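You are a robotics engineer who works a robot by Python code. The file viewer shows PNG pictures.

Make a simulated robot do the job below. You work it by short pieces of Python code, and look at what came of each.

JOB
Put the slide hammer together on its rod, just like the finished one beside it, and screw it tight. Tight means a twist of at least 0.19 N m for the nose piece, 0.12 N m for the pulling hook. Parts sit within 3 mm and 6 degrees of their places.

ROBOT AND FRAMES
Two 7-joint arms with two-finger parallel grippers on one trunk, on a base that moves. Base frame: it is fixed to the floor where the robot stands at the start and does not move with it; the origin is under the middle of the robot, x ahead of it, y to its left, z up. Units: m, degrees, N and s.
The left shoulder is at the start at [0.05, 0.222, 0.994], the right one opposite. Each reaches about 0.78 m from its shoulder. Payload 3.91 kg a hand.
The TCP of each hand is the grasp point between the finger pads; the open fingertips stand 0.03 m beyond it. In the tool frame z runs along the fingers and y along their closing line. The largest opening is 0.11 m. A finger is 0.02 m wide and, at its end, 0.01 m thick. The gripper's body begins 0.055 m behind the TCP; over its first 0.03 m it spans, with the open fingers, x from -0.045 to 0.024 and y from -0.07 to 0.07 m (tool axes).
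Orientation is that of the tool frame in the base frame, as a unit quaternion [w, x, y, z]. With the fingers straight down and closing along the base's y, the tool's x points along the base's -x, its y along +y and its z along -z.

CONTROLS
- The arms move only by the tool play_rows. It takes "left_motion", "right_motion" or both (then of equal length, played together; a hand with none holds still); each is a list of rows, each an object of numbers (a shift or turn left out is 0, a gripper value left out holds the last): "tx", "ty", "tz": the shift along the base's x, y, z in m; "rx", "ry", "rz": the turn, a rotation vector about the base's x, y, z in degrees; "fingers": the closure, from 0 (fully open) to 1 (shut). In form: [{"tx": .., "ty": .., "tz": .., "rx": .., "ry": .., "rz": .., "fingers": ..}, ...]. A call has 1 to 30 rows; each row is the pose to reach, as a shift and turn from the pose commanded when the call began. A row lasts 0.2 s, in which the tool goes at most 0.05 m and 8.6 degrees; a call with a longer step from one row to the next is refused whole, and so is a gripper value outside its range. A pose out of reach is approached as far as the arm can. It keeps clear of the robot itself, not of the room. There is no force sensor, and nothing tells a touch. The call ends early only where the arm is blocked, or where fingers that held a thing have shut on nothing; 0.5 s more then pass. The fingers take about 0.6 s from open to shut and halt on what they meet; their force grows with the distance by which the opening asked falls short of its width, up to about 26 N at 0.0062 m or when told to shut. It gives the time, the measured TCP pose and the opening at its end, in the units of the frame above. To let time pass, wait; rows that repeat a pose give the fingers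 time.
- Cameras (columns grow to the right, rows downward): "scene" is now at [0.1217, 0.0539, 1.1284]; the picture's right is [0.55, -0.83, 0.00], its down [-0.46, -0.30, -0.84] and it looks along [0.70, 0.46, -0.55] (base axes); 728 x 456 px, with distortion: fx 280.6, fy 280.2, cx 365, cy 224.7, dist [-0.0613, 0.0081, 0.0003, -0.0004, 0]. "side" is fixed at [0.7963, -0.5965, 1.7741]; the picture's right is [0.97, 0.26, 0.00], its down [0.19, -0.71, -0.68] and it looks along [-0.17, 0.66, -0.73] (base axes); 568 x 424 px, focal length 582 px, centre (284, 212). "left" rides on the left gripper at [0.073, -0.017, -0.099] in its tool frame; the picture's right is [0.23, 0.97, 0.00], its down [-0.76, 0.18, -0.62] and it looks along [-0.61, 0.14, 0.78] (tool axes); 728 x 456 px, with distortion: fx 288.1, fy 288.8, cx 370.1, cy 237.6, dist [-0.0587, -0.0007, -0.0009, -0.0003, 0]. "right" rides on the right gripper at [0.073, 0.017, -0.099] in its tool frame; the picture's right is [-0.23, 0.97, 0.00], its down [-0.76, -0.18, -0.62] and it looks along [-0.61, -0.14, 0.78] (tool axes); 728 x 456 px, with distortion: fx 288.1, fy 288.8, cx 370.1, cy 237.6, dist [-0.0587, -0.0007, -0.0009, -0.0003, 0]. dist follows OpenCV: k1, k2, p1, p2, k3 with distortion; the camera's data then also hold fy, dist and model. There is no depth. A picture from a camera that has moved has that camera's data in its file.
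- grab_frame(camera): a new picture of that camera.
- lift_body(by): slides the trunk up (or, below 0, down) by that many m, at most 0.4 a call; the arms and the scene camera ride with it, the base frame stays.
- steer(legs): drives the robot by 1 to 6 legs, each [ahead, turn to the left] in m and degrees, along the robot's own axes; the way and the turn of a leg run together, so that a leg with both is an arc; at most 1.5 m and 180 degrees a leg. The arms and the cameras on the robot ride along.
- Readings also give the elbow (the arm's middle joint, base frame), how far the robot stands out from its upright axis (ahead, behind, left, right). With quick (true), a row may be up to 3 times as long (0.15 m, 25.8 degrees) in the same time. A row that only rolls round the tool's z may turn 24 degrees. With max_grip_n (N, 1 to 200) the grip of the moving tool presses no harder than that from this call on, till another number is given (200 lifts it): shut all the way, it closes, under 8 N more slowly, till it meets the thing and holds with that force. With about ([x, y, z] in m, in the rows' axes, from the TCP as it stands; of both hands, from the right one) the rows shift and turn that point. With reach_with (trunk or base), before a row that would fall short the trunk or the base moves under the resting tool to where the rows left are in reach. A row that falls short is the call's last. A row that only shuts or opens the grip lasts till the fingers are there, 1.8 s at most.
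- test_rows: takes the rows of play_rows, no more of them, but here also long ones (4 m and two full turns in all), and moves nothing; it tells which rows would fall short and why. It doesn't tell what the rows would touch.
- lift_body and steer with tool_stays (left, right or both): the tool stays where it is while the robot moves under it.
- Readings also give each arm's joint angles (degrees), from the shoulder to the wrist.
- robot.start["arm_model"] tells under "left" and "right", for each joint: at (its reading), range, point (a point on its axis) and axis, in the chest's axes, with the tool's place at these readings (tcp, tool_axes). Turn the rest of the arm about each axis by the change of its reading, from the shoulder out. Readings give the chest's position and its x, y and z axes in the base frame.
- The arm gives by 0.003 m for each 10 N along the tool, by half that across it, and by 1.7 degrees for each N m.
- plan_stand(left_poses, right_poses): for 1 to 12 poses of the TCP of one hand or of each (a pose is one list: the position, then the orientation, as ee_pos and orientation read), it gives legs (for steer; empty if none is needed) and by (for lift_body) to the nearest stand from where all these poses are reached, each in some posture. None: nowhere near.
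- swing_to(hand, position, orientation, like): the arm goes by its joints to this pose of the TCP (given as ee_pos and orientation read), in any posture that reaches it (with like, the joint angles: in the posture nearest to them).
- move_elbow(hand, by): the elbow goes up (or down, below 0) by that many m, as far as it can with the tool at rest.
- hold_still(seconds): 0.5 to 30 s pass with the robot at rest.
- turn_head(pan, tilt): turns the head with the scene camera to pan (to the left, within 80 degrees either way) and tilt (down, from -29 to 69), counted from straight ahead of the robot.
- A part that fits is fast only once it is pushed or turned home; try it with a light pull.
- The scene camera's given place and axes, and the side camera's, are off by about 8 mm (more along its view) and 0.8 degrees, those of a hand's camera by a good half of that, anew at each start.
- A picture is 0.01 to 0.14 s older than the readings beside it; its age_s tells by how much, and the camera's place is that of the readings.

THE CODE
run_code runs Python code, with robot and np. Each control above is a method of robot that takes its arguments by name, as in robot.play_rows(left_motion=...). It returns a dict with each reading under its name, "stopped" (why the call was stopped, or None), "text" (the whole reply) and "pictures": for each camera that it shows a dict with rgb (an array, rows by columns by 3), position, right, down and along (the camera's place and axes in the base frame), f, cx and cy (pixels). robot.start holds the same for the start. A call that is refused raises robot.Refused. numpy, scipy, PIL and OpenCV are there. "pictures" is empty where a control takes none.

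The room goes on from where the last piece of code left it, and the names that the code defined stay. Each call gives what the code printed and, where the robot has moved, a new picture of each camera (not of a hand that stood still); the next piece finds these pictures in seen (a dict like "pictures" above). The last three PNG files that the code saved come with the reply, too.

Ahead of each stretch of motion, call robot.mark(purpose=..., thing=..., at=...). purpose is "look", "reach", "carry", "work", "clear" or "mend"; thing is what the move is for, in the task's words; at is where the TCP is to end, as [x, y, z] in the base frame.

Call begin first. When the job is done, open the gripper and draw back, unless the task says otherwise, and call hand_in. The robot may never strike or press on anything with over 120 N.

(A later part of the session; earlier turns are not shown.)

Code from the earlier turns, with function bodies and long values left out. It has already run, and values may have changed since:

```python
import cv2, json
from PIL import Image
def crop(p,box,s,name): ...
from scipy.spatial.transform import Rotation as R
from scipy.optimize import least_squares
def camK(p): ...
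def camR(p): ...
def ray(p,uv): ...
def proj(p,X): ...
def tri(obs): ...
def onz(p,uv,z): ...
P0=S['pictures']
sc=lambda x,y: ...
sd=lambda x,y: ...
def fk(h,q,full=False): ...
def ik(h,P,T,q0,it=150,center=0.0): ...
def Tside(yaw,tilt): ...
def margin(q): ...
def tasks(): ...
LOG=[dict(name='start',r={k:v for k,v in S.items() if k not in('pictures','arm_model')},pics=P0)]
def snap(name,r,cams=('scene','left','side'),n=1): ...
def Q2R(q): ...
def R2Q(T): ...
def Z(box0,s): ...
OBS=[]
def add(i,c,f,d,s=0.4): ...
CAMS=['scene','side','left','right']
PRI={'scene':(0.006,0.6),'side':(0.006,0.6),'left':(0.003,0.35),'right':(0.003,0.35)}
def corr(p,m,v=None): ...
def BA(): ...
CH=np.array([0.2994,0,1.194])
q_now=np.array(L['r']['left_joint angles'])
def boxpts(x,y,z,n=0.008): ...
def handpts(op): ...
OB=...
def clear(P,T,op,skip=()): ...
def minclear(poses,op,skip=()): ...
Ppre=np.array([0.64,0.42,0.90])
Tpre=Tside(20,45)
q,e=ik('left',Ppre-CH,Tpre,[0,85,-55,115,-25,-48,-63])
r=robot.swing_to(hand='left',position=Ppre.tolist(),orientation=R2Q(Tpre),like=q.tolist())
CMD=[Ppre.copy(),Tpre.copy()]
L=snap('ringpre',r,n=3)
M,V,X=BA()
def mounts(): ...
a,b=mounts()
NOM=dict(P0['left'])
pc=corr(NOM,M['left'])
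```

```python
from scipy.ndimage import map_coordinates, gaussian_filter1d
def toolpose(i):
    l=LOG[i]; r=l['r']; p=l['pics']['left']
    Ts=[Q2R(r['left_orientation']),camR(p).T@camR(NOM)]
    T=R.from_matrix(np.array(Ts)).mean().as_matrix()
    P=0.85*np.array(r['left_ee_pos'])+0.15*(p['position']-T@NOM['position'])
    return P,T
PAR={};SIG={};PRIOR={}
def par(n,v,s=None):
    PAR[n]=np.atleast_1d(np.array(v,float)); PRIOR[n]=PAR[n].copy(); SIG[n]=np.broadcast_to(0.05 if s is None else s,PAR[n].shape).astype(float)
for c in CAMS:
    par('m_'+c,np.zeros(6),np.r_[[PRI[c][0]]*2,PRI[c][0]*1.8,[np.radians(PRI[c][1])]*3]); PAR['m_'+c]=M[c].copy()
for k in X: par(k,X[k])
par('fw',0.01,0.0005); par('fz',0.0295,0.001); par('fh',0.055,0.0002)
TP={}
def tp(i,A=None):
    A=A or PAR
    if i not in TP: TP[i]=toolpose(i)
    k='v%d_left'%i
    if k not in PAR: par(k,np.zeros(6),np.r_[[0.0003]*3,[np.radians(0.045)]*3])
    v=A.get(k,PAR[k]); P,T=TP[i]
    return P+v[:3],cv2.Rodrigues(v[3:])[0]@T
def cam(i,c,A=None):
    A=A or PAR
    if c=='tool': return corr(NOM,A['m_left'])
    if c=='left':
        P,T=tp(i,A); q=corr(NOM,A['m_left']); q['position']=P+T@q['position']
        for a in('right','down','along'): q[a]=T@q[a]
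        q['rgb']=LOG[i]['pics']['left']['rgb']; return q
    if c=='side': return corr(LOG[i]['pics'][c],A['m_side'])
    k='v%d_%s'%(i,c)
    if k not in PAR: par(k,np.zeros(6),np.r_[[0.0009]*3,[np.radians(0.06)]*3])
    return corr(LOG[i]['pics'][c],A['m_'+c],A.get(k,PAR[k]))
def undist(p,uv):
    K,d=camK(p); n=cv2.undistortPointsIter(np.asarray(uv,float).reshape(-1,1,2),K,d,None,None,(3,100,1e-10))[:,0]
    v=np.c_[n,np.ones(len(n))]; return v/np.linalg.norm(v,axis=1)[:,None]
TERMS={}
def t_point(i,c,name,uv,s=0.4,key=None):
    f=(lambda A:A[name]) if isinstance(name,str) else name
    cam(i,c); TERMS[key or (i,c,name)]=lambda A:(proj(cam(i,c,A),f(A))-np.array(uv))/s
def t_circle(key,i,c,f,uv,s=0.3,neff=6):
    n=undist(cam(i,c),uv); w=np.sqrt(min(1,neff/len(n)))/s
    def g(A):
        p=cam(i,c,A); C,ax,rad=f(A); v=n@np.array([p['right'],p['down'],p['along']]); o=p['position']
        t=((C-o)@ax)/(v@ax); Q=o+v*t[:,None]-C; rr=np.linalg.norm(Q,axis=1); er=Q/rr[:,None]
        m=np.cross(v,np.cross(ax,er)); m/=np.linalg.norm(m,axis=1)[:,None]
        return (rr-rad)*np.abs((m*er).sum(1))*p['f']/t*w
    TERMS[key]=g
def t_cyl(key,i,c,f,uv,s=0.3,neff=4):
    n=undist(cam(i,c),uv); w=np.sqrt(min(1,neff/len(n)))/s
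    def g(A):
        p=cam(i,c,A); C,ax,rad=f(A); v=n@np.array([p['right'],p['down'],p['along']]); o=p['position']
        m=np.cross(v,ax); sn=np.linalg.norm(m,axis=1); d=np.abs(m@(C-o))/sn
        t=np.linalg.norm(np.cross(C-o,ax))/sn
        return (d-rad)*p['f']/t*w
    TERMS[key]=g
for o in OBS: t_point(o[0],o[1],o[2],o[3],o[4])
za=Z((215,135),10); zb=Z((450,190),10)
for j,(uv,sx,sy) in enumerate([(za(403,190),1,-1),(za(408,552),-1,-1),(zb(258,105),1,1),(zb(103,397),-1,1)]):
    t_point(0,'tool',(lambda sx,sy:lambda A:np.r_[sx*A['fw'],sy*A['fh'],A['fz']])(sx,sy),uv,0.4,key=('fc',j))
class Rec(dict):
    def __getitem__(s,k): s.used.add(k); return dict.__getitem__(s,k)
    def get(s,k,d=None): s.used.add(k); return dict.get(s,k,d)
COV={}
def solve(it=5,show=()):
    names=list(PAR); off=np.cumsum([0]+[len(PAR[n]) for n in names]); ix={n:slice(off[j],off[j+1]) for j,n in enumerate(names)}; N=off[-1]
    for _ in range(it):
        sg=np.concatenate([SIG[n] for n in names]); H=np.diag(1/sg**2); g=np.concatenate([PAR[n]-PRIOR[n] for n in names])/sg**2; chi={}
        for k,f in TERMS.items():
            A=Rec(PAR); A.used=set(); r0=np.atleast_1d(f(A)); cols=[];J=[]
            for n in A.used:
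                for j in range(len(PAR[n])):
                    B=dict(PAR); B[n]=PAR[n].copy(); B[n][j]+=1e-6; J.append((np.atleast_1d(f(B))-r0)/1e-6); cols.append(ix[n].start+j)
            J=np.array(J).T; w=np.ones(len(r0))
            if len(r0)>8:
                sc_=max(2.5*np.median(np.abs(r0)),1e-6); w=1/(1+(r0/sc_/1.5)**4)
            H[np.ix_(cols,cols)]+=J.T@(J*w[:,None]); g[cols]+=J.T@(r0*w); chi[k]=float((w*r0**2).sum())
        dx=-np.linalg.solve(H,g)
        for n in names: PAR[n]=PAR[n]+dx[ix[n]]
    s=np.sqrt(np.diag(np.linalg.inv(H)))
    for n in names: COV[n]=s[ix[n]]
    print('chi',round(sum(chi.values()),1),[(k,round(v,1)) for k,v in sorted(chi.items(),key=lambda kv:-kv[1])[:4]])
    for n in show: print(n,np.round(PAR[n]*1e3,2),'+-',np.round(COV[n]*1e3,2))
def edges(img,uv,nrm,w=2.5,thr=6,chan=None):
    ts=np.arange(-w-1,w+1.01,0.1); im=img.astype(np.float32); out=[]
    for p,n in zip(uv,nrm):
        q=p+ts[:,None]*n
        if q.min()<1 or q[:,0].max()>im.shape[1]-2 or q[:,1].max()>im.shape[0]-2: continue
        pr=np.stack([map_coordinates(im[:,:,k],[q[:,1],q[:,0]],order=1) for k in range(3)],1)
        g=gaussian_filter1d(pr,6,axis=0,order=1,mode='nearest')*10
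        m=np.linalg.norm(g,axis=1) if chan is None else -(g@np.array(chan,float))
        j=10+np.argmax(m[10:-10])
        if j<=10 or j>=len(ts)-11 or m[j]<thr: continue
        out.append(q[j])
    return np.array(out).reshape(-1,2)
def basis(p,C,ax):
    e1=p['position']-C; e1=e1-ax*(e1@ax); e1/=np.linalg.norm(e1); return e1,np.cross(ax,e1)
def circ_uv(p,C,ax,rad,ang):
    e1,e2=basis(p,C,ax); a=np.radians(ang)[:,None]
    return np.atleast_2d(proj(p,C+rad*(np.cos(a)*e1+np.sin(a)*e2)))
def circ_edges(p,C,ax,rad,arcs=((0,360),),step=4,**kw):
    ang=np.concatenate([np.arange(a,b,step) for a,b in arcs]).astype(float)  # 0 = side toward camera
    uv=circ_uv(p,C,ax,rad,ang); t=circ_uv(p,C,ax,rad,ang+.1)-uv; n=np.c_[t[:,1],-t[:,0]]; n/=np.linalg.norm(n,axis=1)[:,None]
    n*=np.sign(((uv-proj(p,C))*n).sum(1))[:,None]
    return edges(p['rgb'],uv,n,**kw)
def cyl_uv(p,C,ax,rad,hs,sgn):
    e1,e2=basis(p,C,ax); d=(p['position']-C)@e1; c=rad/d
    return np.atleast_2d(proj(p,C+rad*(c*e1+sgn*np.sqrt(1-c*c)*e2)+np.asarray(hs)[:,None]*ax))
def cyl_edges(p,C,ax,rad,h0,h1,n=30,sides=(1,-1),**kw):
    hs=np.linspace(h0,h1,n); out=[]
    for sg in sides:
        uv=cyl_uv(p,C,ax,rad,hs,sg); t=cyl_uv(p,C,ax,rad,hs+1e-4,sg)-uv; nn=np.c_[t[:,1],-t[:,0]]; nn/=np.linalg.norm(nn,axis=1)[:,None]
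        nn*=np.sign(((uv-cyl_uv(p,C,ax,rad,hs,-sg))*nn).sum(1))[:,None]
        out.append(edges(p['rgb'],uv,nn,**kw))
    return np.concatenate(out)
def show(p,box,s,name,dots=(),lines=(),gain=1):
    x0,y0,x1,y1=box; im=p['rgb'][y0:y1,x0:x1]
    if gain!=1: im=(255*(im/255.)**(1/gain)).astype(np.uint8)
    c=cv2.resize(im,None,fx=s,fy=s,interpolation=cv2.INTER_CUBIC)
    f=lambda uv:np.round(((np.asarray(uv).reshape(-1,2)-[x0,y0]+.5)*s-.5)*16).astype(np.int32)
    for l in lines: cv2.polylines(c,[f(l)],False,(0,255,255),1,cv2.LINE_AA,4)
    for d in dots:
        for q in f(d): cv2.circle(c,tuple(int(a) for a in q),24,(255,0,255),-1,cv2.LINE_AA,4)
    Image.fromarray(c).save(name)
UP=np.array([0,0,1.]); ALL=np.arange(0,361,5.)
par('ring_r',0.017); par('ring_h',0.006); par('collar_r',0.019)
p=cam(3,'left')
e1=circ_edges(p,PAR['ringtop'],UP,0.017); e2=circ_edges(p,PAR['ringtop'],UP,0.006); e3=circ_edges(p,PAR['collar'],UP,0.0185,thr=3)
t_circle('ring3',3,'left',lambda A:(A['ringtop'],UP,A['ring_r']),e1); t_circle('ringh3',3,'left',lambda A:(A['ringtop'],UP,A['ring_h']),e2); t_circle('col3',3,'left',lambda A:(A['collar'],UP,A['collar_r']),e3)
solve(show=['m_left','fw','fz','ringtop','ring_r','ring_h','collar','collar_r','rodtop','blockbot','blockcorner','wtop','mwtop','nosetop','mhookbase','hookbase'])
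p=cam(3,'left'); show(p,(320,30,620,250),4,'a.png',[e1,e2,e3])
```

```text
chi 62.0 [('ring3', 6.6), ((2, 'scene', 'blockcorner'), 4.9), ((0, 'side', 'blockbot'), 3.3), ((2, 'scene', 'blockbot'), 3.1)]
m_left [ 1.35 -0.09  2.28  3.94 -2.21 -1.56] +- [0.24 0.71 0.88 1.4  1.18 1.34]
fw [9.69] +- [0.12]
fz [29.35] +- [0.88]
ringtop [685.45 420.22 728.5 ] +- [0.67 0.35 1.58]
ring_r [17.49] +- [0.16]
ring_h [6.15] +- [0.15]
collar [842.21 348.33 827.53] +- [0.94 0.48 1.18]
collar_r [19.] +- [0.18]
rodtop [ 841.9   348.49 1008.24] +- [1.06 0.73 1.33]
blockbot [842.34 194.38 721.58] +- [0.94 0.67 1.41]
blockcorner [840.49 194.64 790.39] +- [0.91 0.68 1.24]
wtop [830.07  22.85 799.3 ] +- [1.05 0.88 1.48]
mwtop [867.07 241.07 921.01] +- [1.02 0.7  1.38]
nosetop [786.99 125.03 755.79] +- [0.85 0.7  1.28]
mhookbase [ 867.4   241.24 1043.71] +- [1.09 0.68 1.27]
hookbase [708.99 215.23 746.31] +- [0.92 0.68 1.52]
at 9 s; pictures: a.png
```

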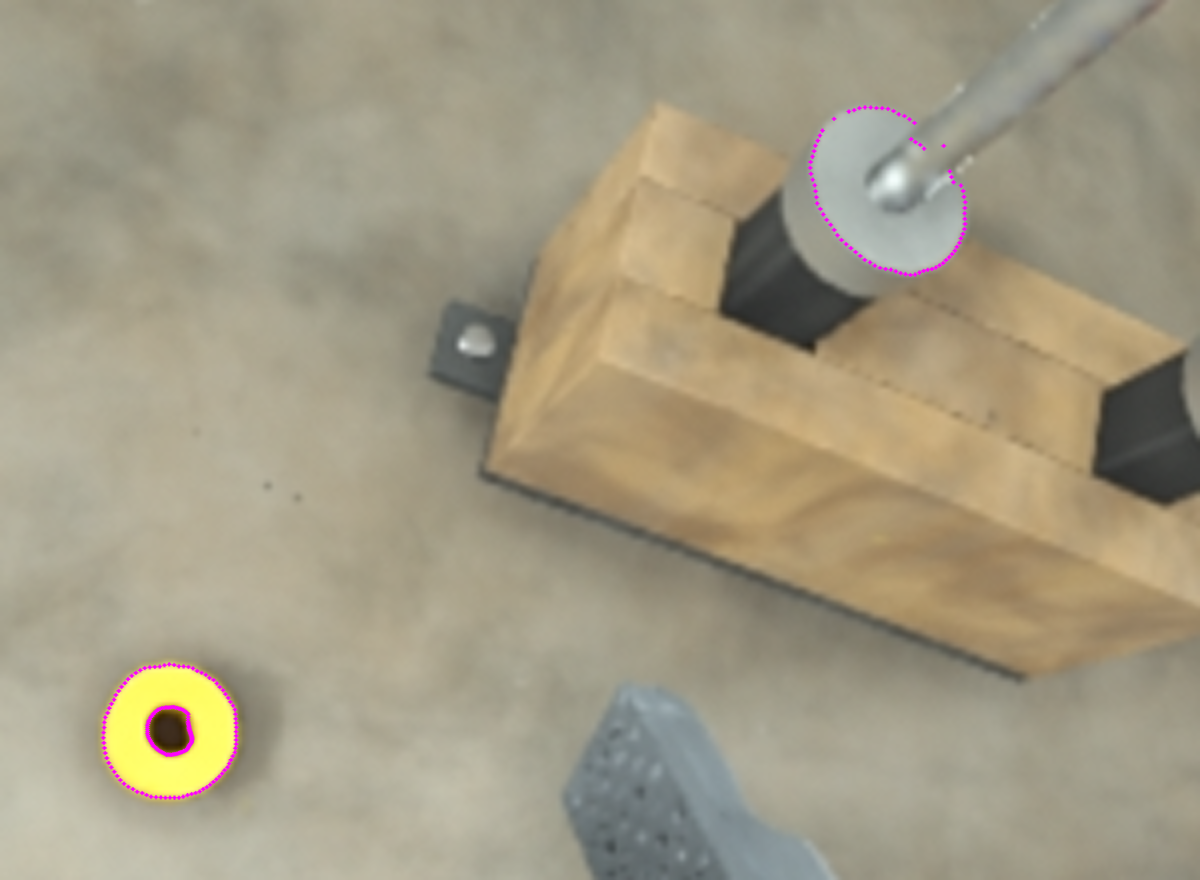

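```python
from scipy.spatial.transform import Slerp
from scipy.interpolate import PchipInterpolator
FING=[0.0]
def rows_of(poses,fing=None):
    rows=[]
    for j,(P,T) in enumerate(poses):
        d=P-CMD[0]; rv=np.degrees(R.from_matrix(T@CMD[1].T).as_rotvec())
        row=dict(tx=float(d[0]),ty=float(d[1]),tz=float(d[2]),rx=float(rv[0]),ry=float(rv[1]),rz=float(rv[2]))
        if fing is not None: row['fingers']=float(fing[j])
        rows.append(row)
    return rows
def path(wps,v=0.035,w=7.0,nmin=2,start=None):
    st=start or (CMD[0],CMD[1]); Ps=np.array([st[0]]+[np.array(a[0],float) for a in wps]); Rs=R.from_matrix(np.array([st[1]]+[a[1] for a in wps]))
    c=np.maximum(np.linalg.norm(np.diff(Ps,axis=0),axis=1)/v,np.degrees((Rs[1:]*Rs[:-1].inv()).magnitude())/w)+1e-6
    s=np.r_[0,np.cumsum(c)]; fp=PchipInterpolator(s,Ps) if len(s)>2 else (lambda u:Ps[0]+np.outer(u/s[-1],Ps[1]-Ps[0])); fr=Slerp(s,Rs)
    n=max(nmin,int(np.ceil(s[-1]+1.6))); sp=np.minimum(1,np.minimum(np.arange(n)+1,n-np.arange(n))/2.5); u=np.minimum(np.cumsum(sp)/sp.sum()*s[-1],s[-1])
    return list(zip(fp(u),fr(u).as_matrix()))
def brief(r):
    print('stopped',r['stopped'],'t',r['clock'],'pos',r['left_ee_pos'],'err mm',np.round((np.array(r['left_ee_pos'])-CMD[0])*1e3,1),'rot err',np.round(np.degrees(R.from_matrix(Q2R(r['left_orientation'])@CMD[1].T).as_rotvec()),2),'open',r['left_opening'],'q',r['left_joint angles'],'chest',r['chest position'])
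def play(poses,op=None,fing=None,**kw):
    if op is not None: fing=np.linspace(FING[0],1-op/0.11,len(poses)+1)[1:]
    r=robot.play_rows(left_motion=rows_of(poses,fing),**kw)
    if fing is not None: FING[0]=float(fing[-1])
    CMD[0],CMD[1]=np.array(poses[-1][0]),np.array(poses[-1][1]); brief(r)
    if r['stopped']: print(r['text'])
    return r
def look(name,r,n=3,cams=('scene','left','side')):
    l=snap(name,r,cams,n=n); l['cmd']=(CMD[0].copy(),CMD[1].copy()); print('view',len(LOG)-1); return len(LOG)-1
Tg=Tside(10,35); fwd=np.array([np.cos(np.radians(10)),np.sin(np.radians(10)),0])
Pg=np.r_[PAR['ringtop'][:2],0.7185+0.0015+0.0254]-0.017*fwd
ps=path([(Pg+[0,0,0.028]-0.006*fwd,Tg)])
print(len(ps),minclear(ps,0.11)); print(robot.test_rows(left_motion=rows_of(ps))['text'])
r=play(ps,op=0.06); i=look('ring2',r)
p=cam(i,'left'); show(p,(270,120,470,300),5,'a.png',lines=[circ_uv(p,PAR['ringtop'],UP,PAR['ring_r'],ALL)])
```

```text
6 {'table': 0.028, 'blue': 0.072, 'block': 0.098}
every row is in reach
stopped None t 10.8 pos [0.6636, 0.4169, 0.773] err mm [ 0.8  0.7 -0.4] rot err [-0.02  0.12 -0.04] open 0.0599 q [-2.1, 74.4, -55.1, 105.2, -38.6, -39.8, -59.0] chest [0.2997, 0.0014, 1.191]
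view 4
at 11 s; pictures: scene, left, side, a.png
```

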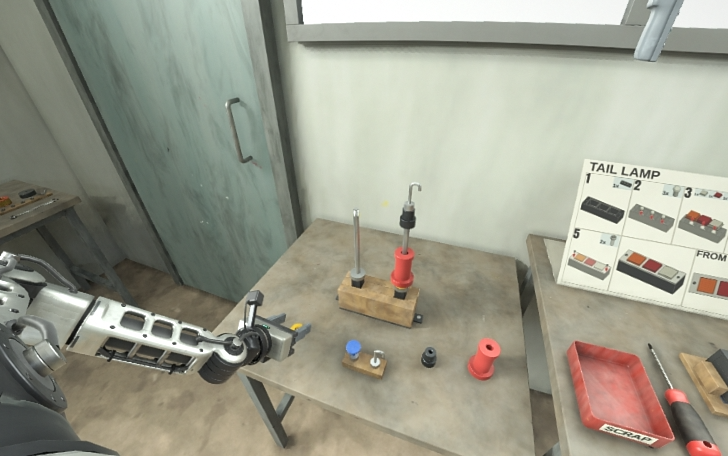

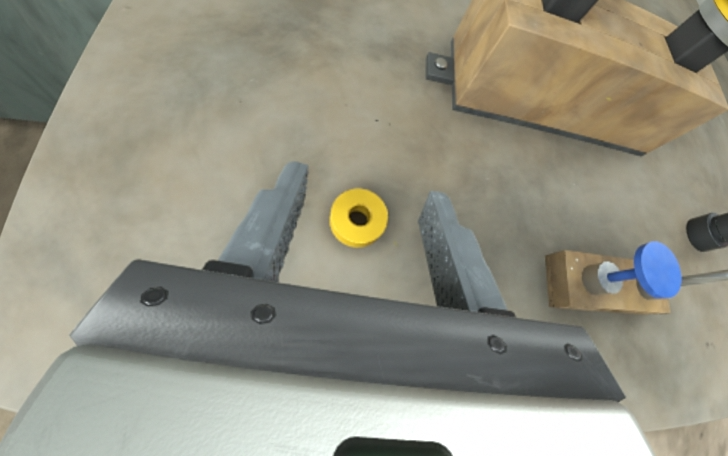

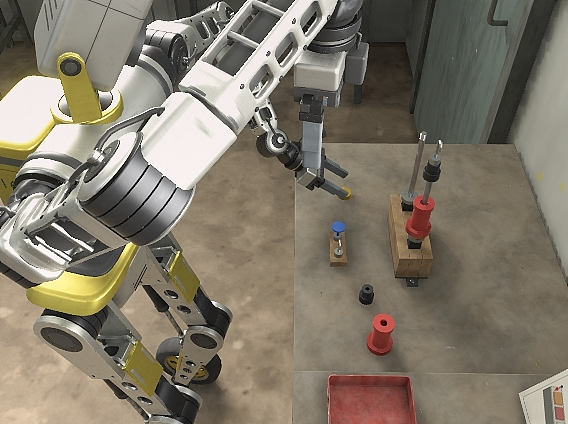

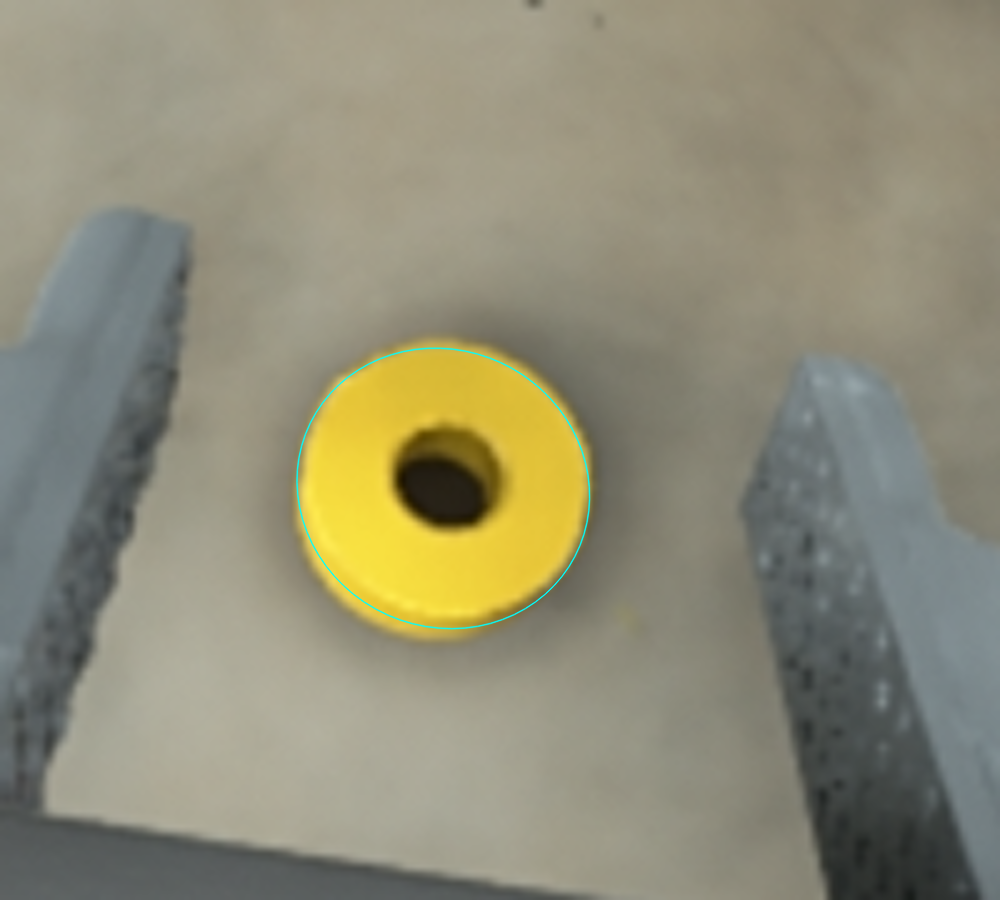

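```python
def blob(p,uv,w=3):
    g=p['rgb'].astype(float).mean(2); x,y=int(round(uv[0])),int(round(uv[1])); s=g[y-w:y+w+1,x-w:x+w+1]; d=np.median(s)-s; d=np.maximum(d-0.3*d.max(),0)
    yy,xx=np.mgrid[y-w:y+w+1,x-w:x+w+1]; return ((d*xx).sum()/d.sum(),(d*yy).sum()/d.sum())
par('zt',0.719)
for n,a,b in [('sp1',(386.5,151),(376,120)),('sp2',(394,154),(389.5,124))]:
    a=blob(cam(3,'left'),a); b=blob(cam(4,'left'),b); Xs,e=tri([(cam(3,'left'),a),(cam(4,'left'),b)]); print(Xs,e); par(n,Xs[:2])
    f=(lambda n:lambda A:np.r_[A[n],A['zt']])(n); t_point(3,'left',f,a,0.25,key=(n,3)); t_point(4,'left',f,b,0.25,key=(n,4))
p=cam(4,'left'); C=onz(p,Z((270,120),5)(448,478),0.7295)
e1=circ_edges(p,C,UP,0.0175,arcs=((80,280),)); e2=circ_edges(p,C,UP,0.0065)
t_circle('ring4',4,'left',lambda A:(A['ringtop'],UP,A['ring_r']),e1); t_circle('ringh4',4,'left',lambda A:(A['ringtop'],UP,A['ring_h']),e2)
TERMS.pop('ringh3')
par('blue_r',0.015); e3=circ_edges(p,PAR['blue'],UP,0.015,w=4,arcs=((70,290),)); t_circle('blue4',4,'left',lambda A:(A['blue'],UP,A['blue_r']),e3)
solve(show=['m_left','fz','zt','ringtop','ring_r','ring_h','blue','blue_r','collar','rodtop'])
p=cam(4,'left'); C=PAR['ringtop']
show(p,(320,175,400,255),10,'a.png',[e1,e2],[circ_uv(p,C-UP*h,UP,PAR['ring_h'],ALL) for h in(0.010,0.012)]+[circ_uv(p,C-UP*0.012,UP,PAR['ring_r'],ALL)])
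show(p,(420,0,728,330),3,'b.png',[e3,proj(p,PAR['blockbot']),proj(p,PAR['blockcorner'])])
p=cam(0,'scene');show(p,(350,192,378,218),30,'c.png',[],[circ_uv(p,C-UP*h,UP,PAR['ring_r'],ALL) for h in(0,0.012)])
```

```text
[0.7608 0.4303 0.7208] [array([-0.1906, -0.0934]), array([0.3212, 0.0945])]
[0.7631 0.4212 0.7193] [array([0.0663, 0.0391]), array([-0.113 , -0.0422])]
chi 83.2 [('blue4', 10.8), ('ring3', 5.6), ('ring4', 5.5), ((2, 'scene', 'blockcorner'), 5.0)]
m_left [ 1.36  0.27  1.75  3.94 -2.13 -1.67] +- [0.24 0.62 0.77 1.37 1.15 1.33]
fz [28.8] +- [0.76]
zt [718.23] +- [1.27]
ringtop [685.28 420.11 729.96] +- [0.63 0.26 1.2 ]
ring_r [17.18] +- [0.13]
ring_h [6.44] +- [0.09]
blue [697.22 261.79 778.06] +- [0.63 0.56 0.85]
blue_r [15.26] +- [0.12]
collar [841.76 348.38 828.4 ] +- [0.85 0.45 0.97]
rodtop [ 841.47  348.31 1009.27] +- [1.   0.72 1.16]
at 11 s; pictures: a.png, b.png, c.png
```

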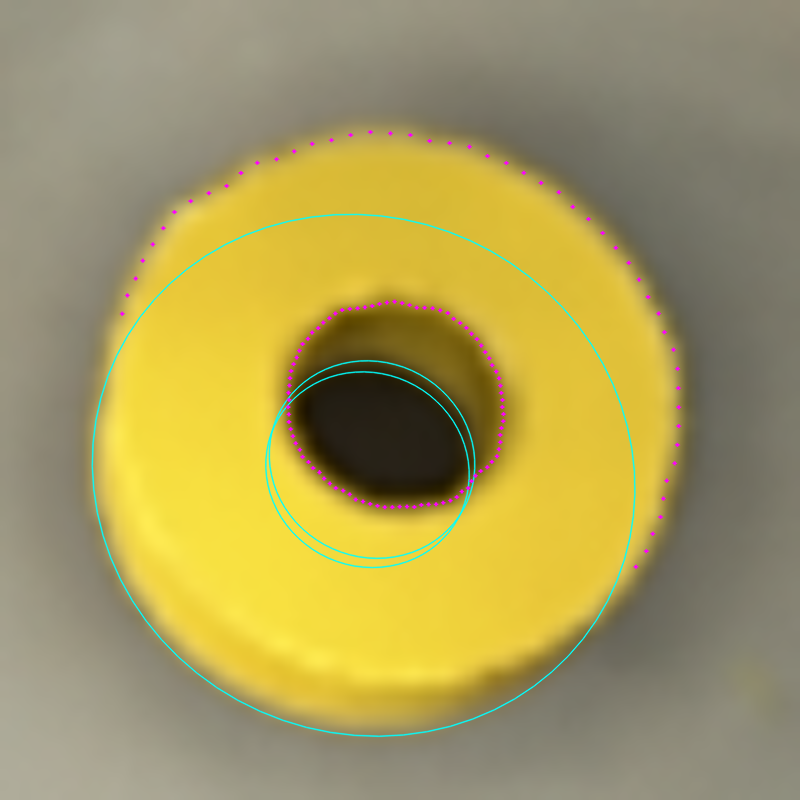

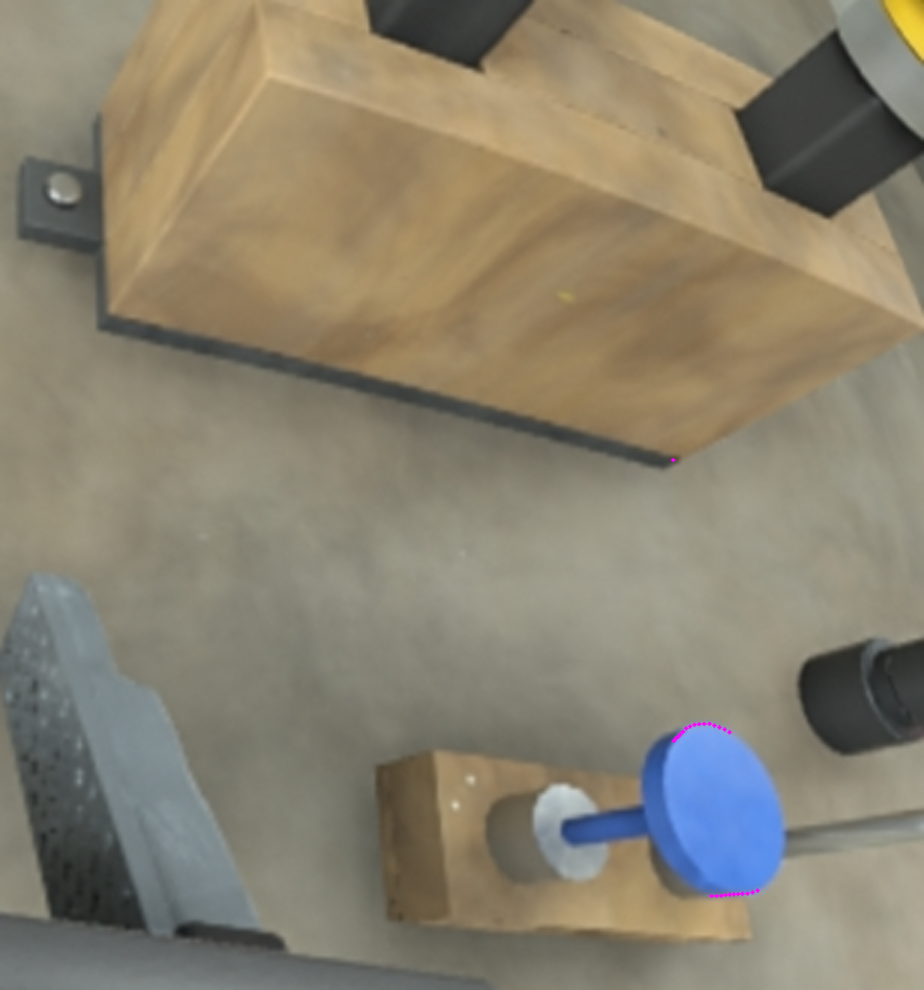

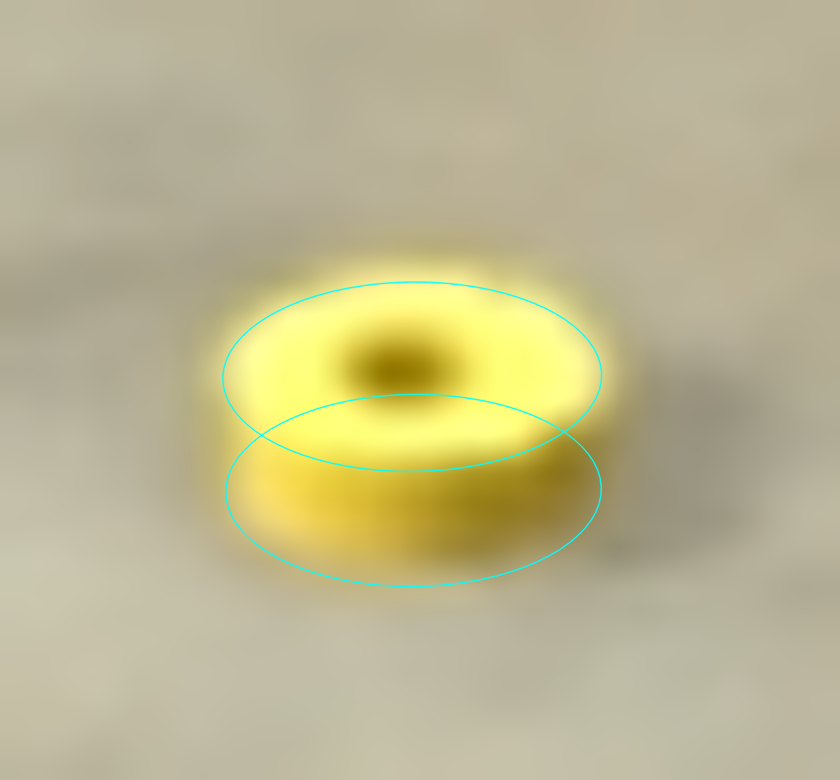

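```python
TERMS.pop('blue4')
Pg=np.r_[PAR['ringtop'][:2],0.7450]-0.0168*fwd
r=play(path([(Pg,Tg)],v=0.015))
r=play([(Pg,Tg)],fing=[1.0]); i=look('ringgrip',r)
p=cam(i,'left'); show(p,(270,120,470,300),5,'a.png',lines=[circ_uv(p,PAR['ringtop'],UP,PAR['ring_r'],ALL),circ_uv(p,PAR['ringtop'],UP,PAR['ring_h'],ALL)])
```

```text
stopped None t 11.9 pos [0.6688, 0.4167, 0.746] err mm [ 0.1 -0.5  1. ] rot err [-0.07  0.11  0.06] open 0.0599 q [-1.4, 69.1, -55.2, 98.6, -41.9, -37.4, -58.2] chest [0.2994, 0.0013, 1.1911]
stopped None t 12.6 pos [0.6665, 0.4181, 0.7451] err mm [-2.2  0.9  0.1] rot err [-0.02  0.12 -0.04] open 0.0326 q [-1.5, 69.2, -55.2, 98.6, -42.0, -37.4, -58.1] chest [0.2996, 0.0014, 1.191]
view 5
at 13 s; pictures: scene, left, side, a.png
```

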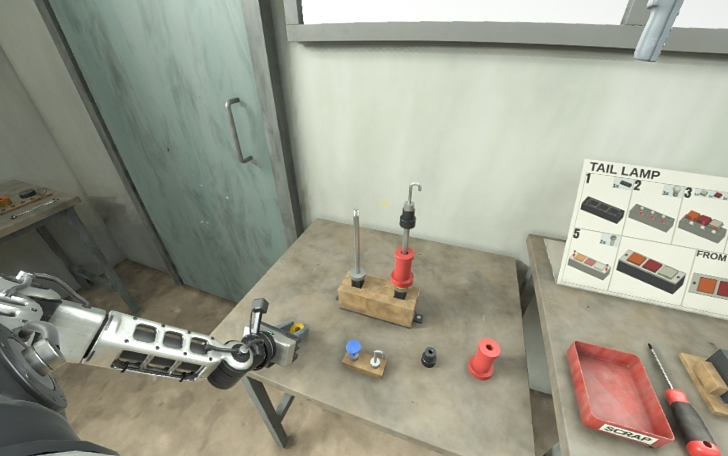

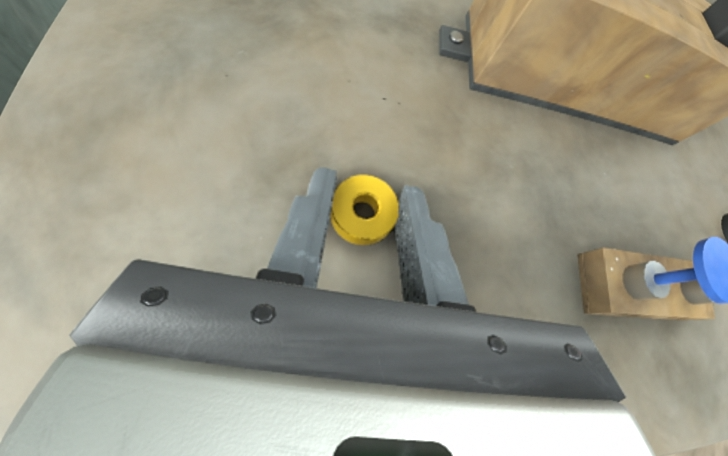

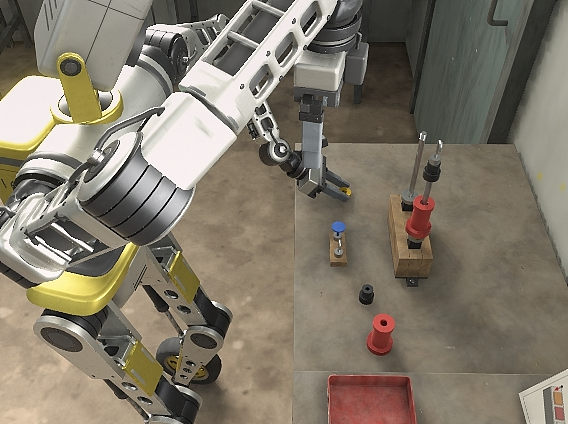

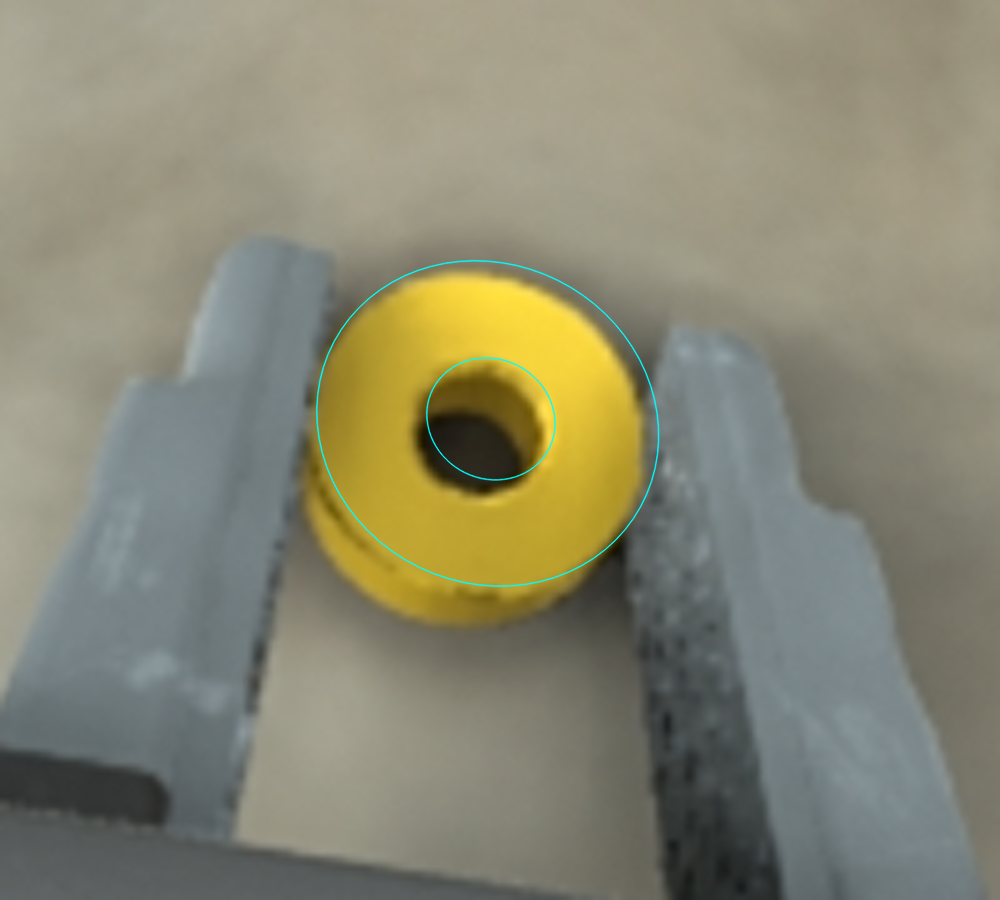

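```python
def toolpose(i):
    l=LOG[i]; r=l['r']; p=l['pics']['left']
    T=R.from_matrix(np.array([Q2R(r['left_orientation']),camR(p).T@camR(NOM)])).mean().as_matrix()
    P=0.5*np.array(r['left_ee_pos'])+0.5*(p['position']-T@NOM['position'])
    if 'cmd' in l: P=0.25*P+0.75*l['cmd'][0]
    return P,T
TP.clear()
for j in(0,2): SIG['v%d_left'%j][:3]=0.0006
for n in('sp1','sp2'):
    f=(lambda n:lambda A:np.r_[A[n],A['zt']])(n); a=blob(cam(5,'left'),blob(cam(5,'left'),proj(cam(5,'left'),f(PAR)))); print(a,proj(cam(5,'left'),f(PAR))); t_point(5,'left',f,a,0.25,key=(n,5))
solve(show=['zt','ringtop','collar','rodtop'])
Tr=Tside(-10,35); fr=np.array([np.cos(np.radians(-10)),np.sin(np.radians(-10)),0])
rodxy=PAR['collar'][:2]
Pover=np.r_[rodxy,1.009+0.027+0.012]-0.0168*fr
Pa=Pover-0.040*fr
ps=path([(Pg+[0.002,0,0.04],Tg),(Pa+[-0.045,0.02,-0.07],Tside(-4,35)),(Pa,Tr)])
print(len(ps),minclear(ps,0.034)); print(robot.test_rows(left_motion=rows_of(ps))['text'])
robot.mark(purpose='carry',thing='yellow ring',at=[float(Pover[0]),float(Pover[1]),0.8555])
r=play(ps); i=look('ringnear',r)
p=cam(i,'left'); show(p,(270,80,470,300),5,'a.png',lines=[circ_uv(p,PAR['rodtop'],UP,0.006,ALL),circ_uv(p,PAR['collar'],UP,PAR['collar_r'],ALL)])
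```

```text
(np.float64(383.81957947094736), np.float64(98.44698168663804)) [384.2405  98.2426]
(np.float64(398.7118937644342), np.float64(102.93591224018476)) [398.9303 102.4329]
chi 66.9 [('ring4', 5.3), ((2, 'scene', 'blockcorner'), 4.8), ('ring3', 4.7), ((0, 'side', 'blockbot'), 3.3)]
zt [718.55] +- [1.07]
ringtop [685.1  419.84 729.38] +- [0.65 0.24 1.22]
collar [841.66 348.05 827.85] +- [0.9  0.47 0.97]
rodtop [ 841.48  348.15 1008.54] +- [1.06 0.76 1.16]
12 {'table': 0.013, 'rod': 0.037, 'collar': 0.11, 'mtop': 0.088, 'mhook': 0.099, 'blue': 0.084, 'block': 0.093}
every row is in reach
stopped None t 15.5 pos [0.7866, 0.3567, 1.0476] err mm [ 0.9 -1.2 -0.4] rot err [-0.16 -0.12  0.09] open 0.0326 q [12.8, 83.0, -16.2, 120.0, 55.1, -40.7, -145.8] chest [0.2996, 0.0014, 1.191]
view 6
at 15 s; pictures: scene, left, side, a.png
```

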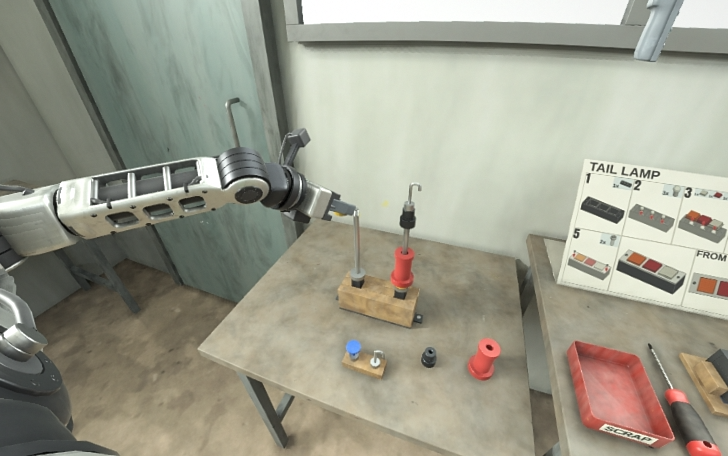

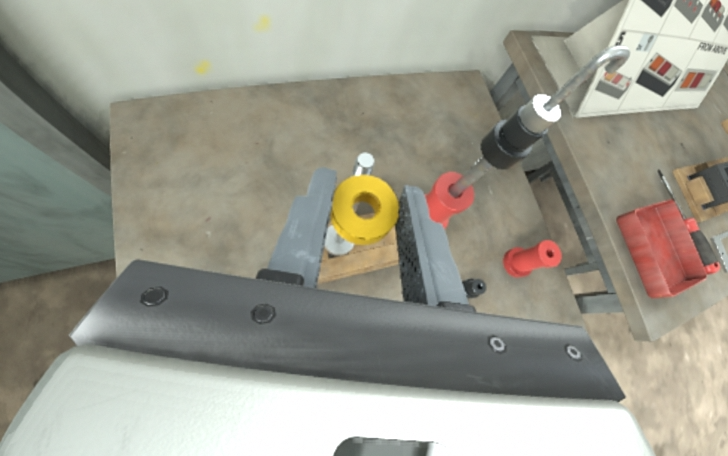

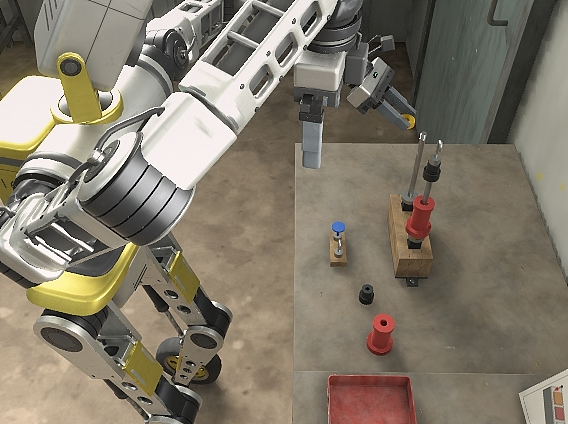

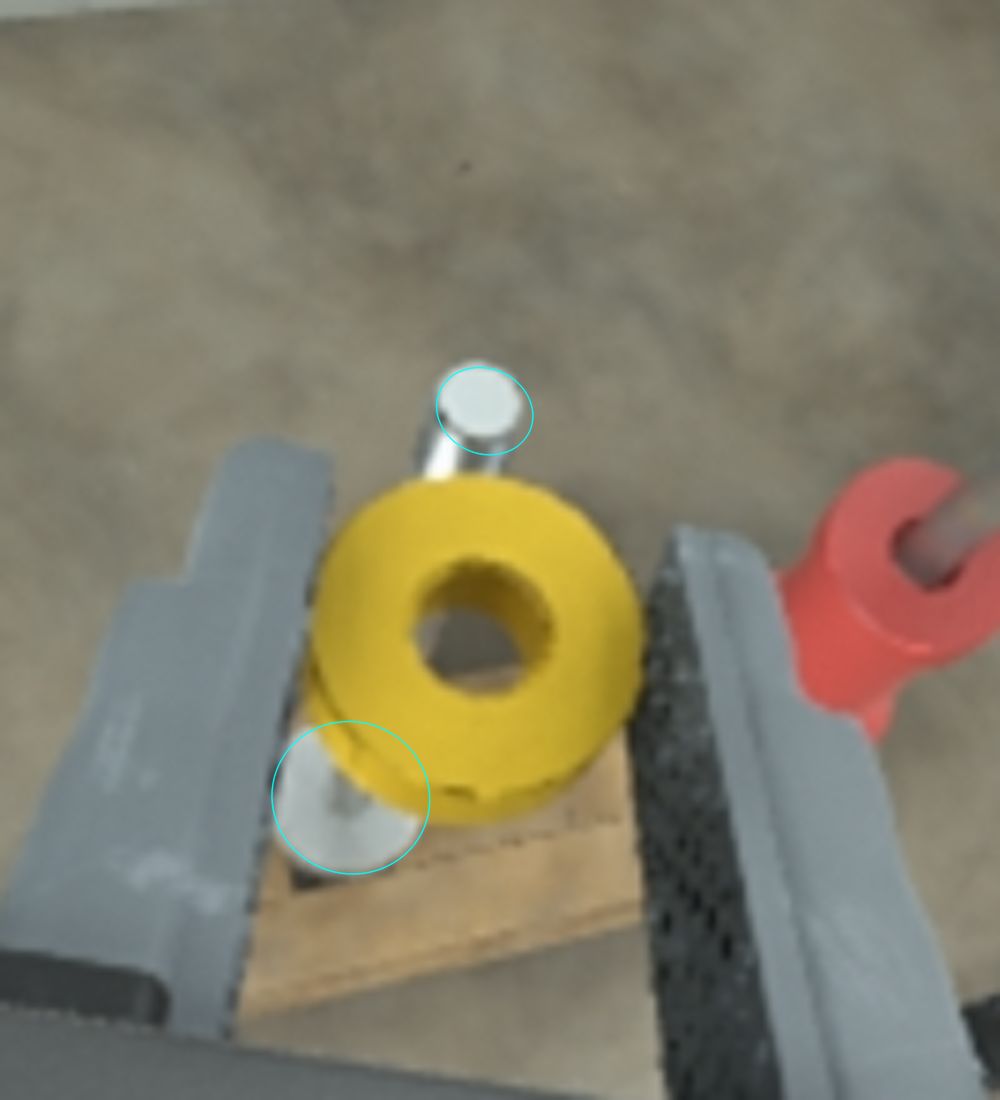

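```python
p=cam(6,'left')
par('tip_r',0.005); par('rod_r',0.006); par('wt_r',0.02); par('hub_r',0.01); par('wh_r',0.0065)
C=onz(p,Z((270,80),5)(479,399),1.009)
e1=circ_edges(p,C,UP,0.005,chan=(1,1,1),step=8); t_circle('tip6',6,'left',lambda A:(A['rodtop'],UP,A['tip_r']),e1)
e2=circ_edges(p,PAR['mwtop'],UP,0.02,arcs=((85,150),(210,275))); t_circle('mw6',6,'left',lambda A:(A['mwtop'],UP,A['wt_r']),e2,neff=4)
e3=circ_edges(p,PAR['mhookbase'],UP,0.0098,arcs=((-150,150),),w=4,chan=(1,1,1)); t_circle('mh6',6,'left',lambda A:(A['mhookbase'],UP,A['hub_r']),e3)
e4=circ_edges(p,PAR['wtop'],UP,0.02,arcs=((85,275),)); t_circle('w6',6,'left',lambda A:(A['wtop'],UP,A['wt_r']),e4,neff=4)
e5=circ_edges(p,PAR['wtop'],UP,0.0065,step=15,w=1.5); t_circle('wh6',6,'left',lambda A:(A['wtop'],UP,A['wh_r']),e5,neff=4)
def rodax(A): d=A['rodtop']-A['collar']; return d/np.linalg.norm(d)
p3=cam(3,'left'); e6=cyl_edges(p3,PAR['collar'],rodax(PAR),0.006,0.03,0.105,thr=3)
t_cyl('rod3',3,'left',lambda A:(A['collar'],rodax(A),A['rod_r']),e6,s=0.5)
TERMS['vert']=lambda A:(A['rodtop'][:2]-A['collar'][:2])/0.0005
TERMS['vert2']=lambda A:(A['mwtop'][:2]-A['mhookbase'][:2])/0.0005
solve(show=['m_left','zt','collar','rodtop','tip_r','rod_r','mwtop','wtop','wt_r','wh_r','mhookbase','hub_r','nosetop','ring_r'])
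p=cam(6,'left')
show(p,(420,30,650,290),4,'a.png',[e2,e3,e4,e5,proj(p,PAR['nosetop'])])
show(cam(3,'left'),(510,0,660,110),6,'b.png',[e6])
# ring in hand
pt=cam(0,'tool'); pt['rgb']=p['rgb']; axr=Tg.T@UP
P6,T6=tp(6); C0=T6.T@(onz(p,Z((270,80),5)(482,628),P6[2]-0.0153)-P6); print(C0)
eo=circ_edges(pt,C0,axr,0.017,arcs=((80,280),),chan=(1,1,-2)); eb=circ_edges(pt,C0-0.0115*axr,axr,0.017,arcs=((-80,80),),chan=(1,1,-2),w=3)
eh=circ_edges(pt,C0,axr,0.0065,arcs=((-60,60),),chan=(-1,-1,2)); ehb=circ_edges(pt,C0-0.0115*axr,axr,0.0065,arcs=((120,240),),chan=(-1,-1,2),w=3)
def circ_res(p,uv,C,ax,rad):
    v=undist(p,uv)@camR(p); o=p['position']; t=((C-o)@ax)/(v@ax); return np.linalg.norm(o+v*t[:,None]-C,axis=1)-rad
def f(x):
    C=x[:3]; return np.r_[circ_res(pt,eo,C+x[3]*axr,axr,0.017),circ_res(pt,eb,C-x[3]*axr,axr,0.017),circ_res(pt,eh,C+x[5]*axr,axr,x[4]),circ_res(pt,ehb,C-x[5]*axr,axr,x[4])]*1e3
s=least_squares(f,np.r_[C0-0.006*axr,0.0055,0.0065,0.0055],loss='soft_l1',f_scale=0.1,x_scale=1e-3); print(s.x*1e3,s.fun.std()); Cring=s.x[:3]; print('world offset',Tr@Cring*1e3,0.0168*fr*1e3)
show(pt,(320,145,410,255),9,'c.png',[eo,eb,eh,ehb,e1])
```

```text
chi 89.1 [('rod3', 8.0), ('ring4', 4.8), ((2, 'scene', 'blockcorner'), 4.8), ('ring3', 3.8)]
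m_left [ 1.34  0.36  1.88  3.39 -2.4  -1.08] +- [0.22 0.51 0.71 1.17 1.04 1.27]
zt [718.46] +- [1.06]
collar [842.43 348.13 827.29] +- [0.76 0.36 0.9 ]
rodtop [ 842.77  348.49 1008.33] +- [0.7  0.31 0.91]
tip_r [5.05] +- [0.09]
rod_r [5.47] +- [0.24]
mwtop [867.46 241.02 920.51] +- [0.68 0.47 0.95]
wtop [829.81  22.63 799.15] +- [0.74 0.71 1.13]
wt_r [21.11] +- [0.23]
wh_r [6.01] +- [0.34]
mhookbase [ 867.46  240.91 1043.65] +- [0.68 0.51 0.75]
hub_r [10.23] +- [0.13]
nosetop [786.86 124.81 755.83] +- [0.72 0.59 1.04]
ring_r [17.25] +- [0.13]
[-0.0026  0.0003  0.023 ]
[-8.6758  0.3232 28.0653  6.0557  6.5231  4.5759] 0.1462131794979402
world offset [ 17.6837  -3.4463 -23.2044] [16.5448 -2.9173  0.    ]
at 15 s; pictures: a.png, b.png, c.png
```

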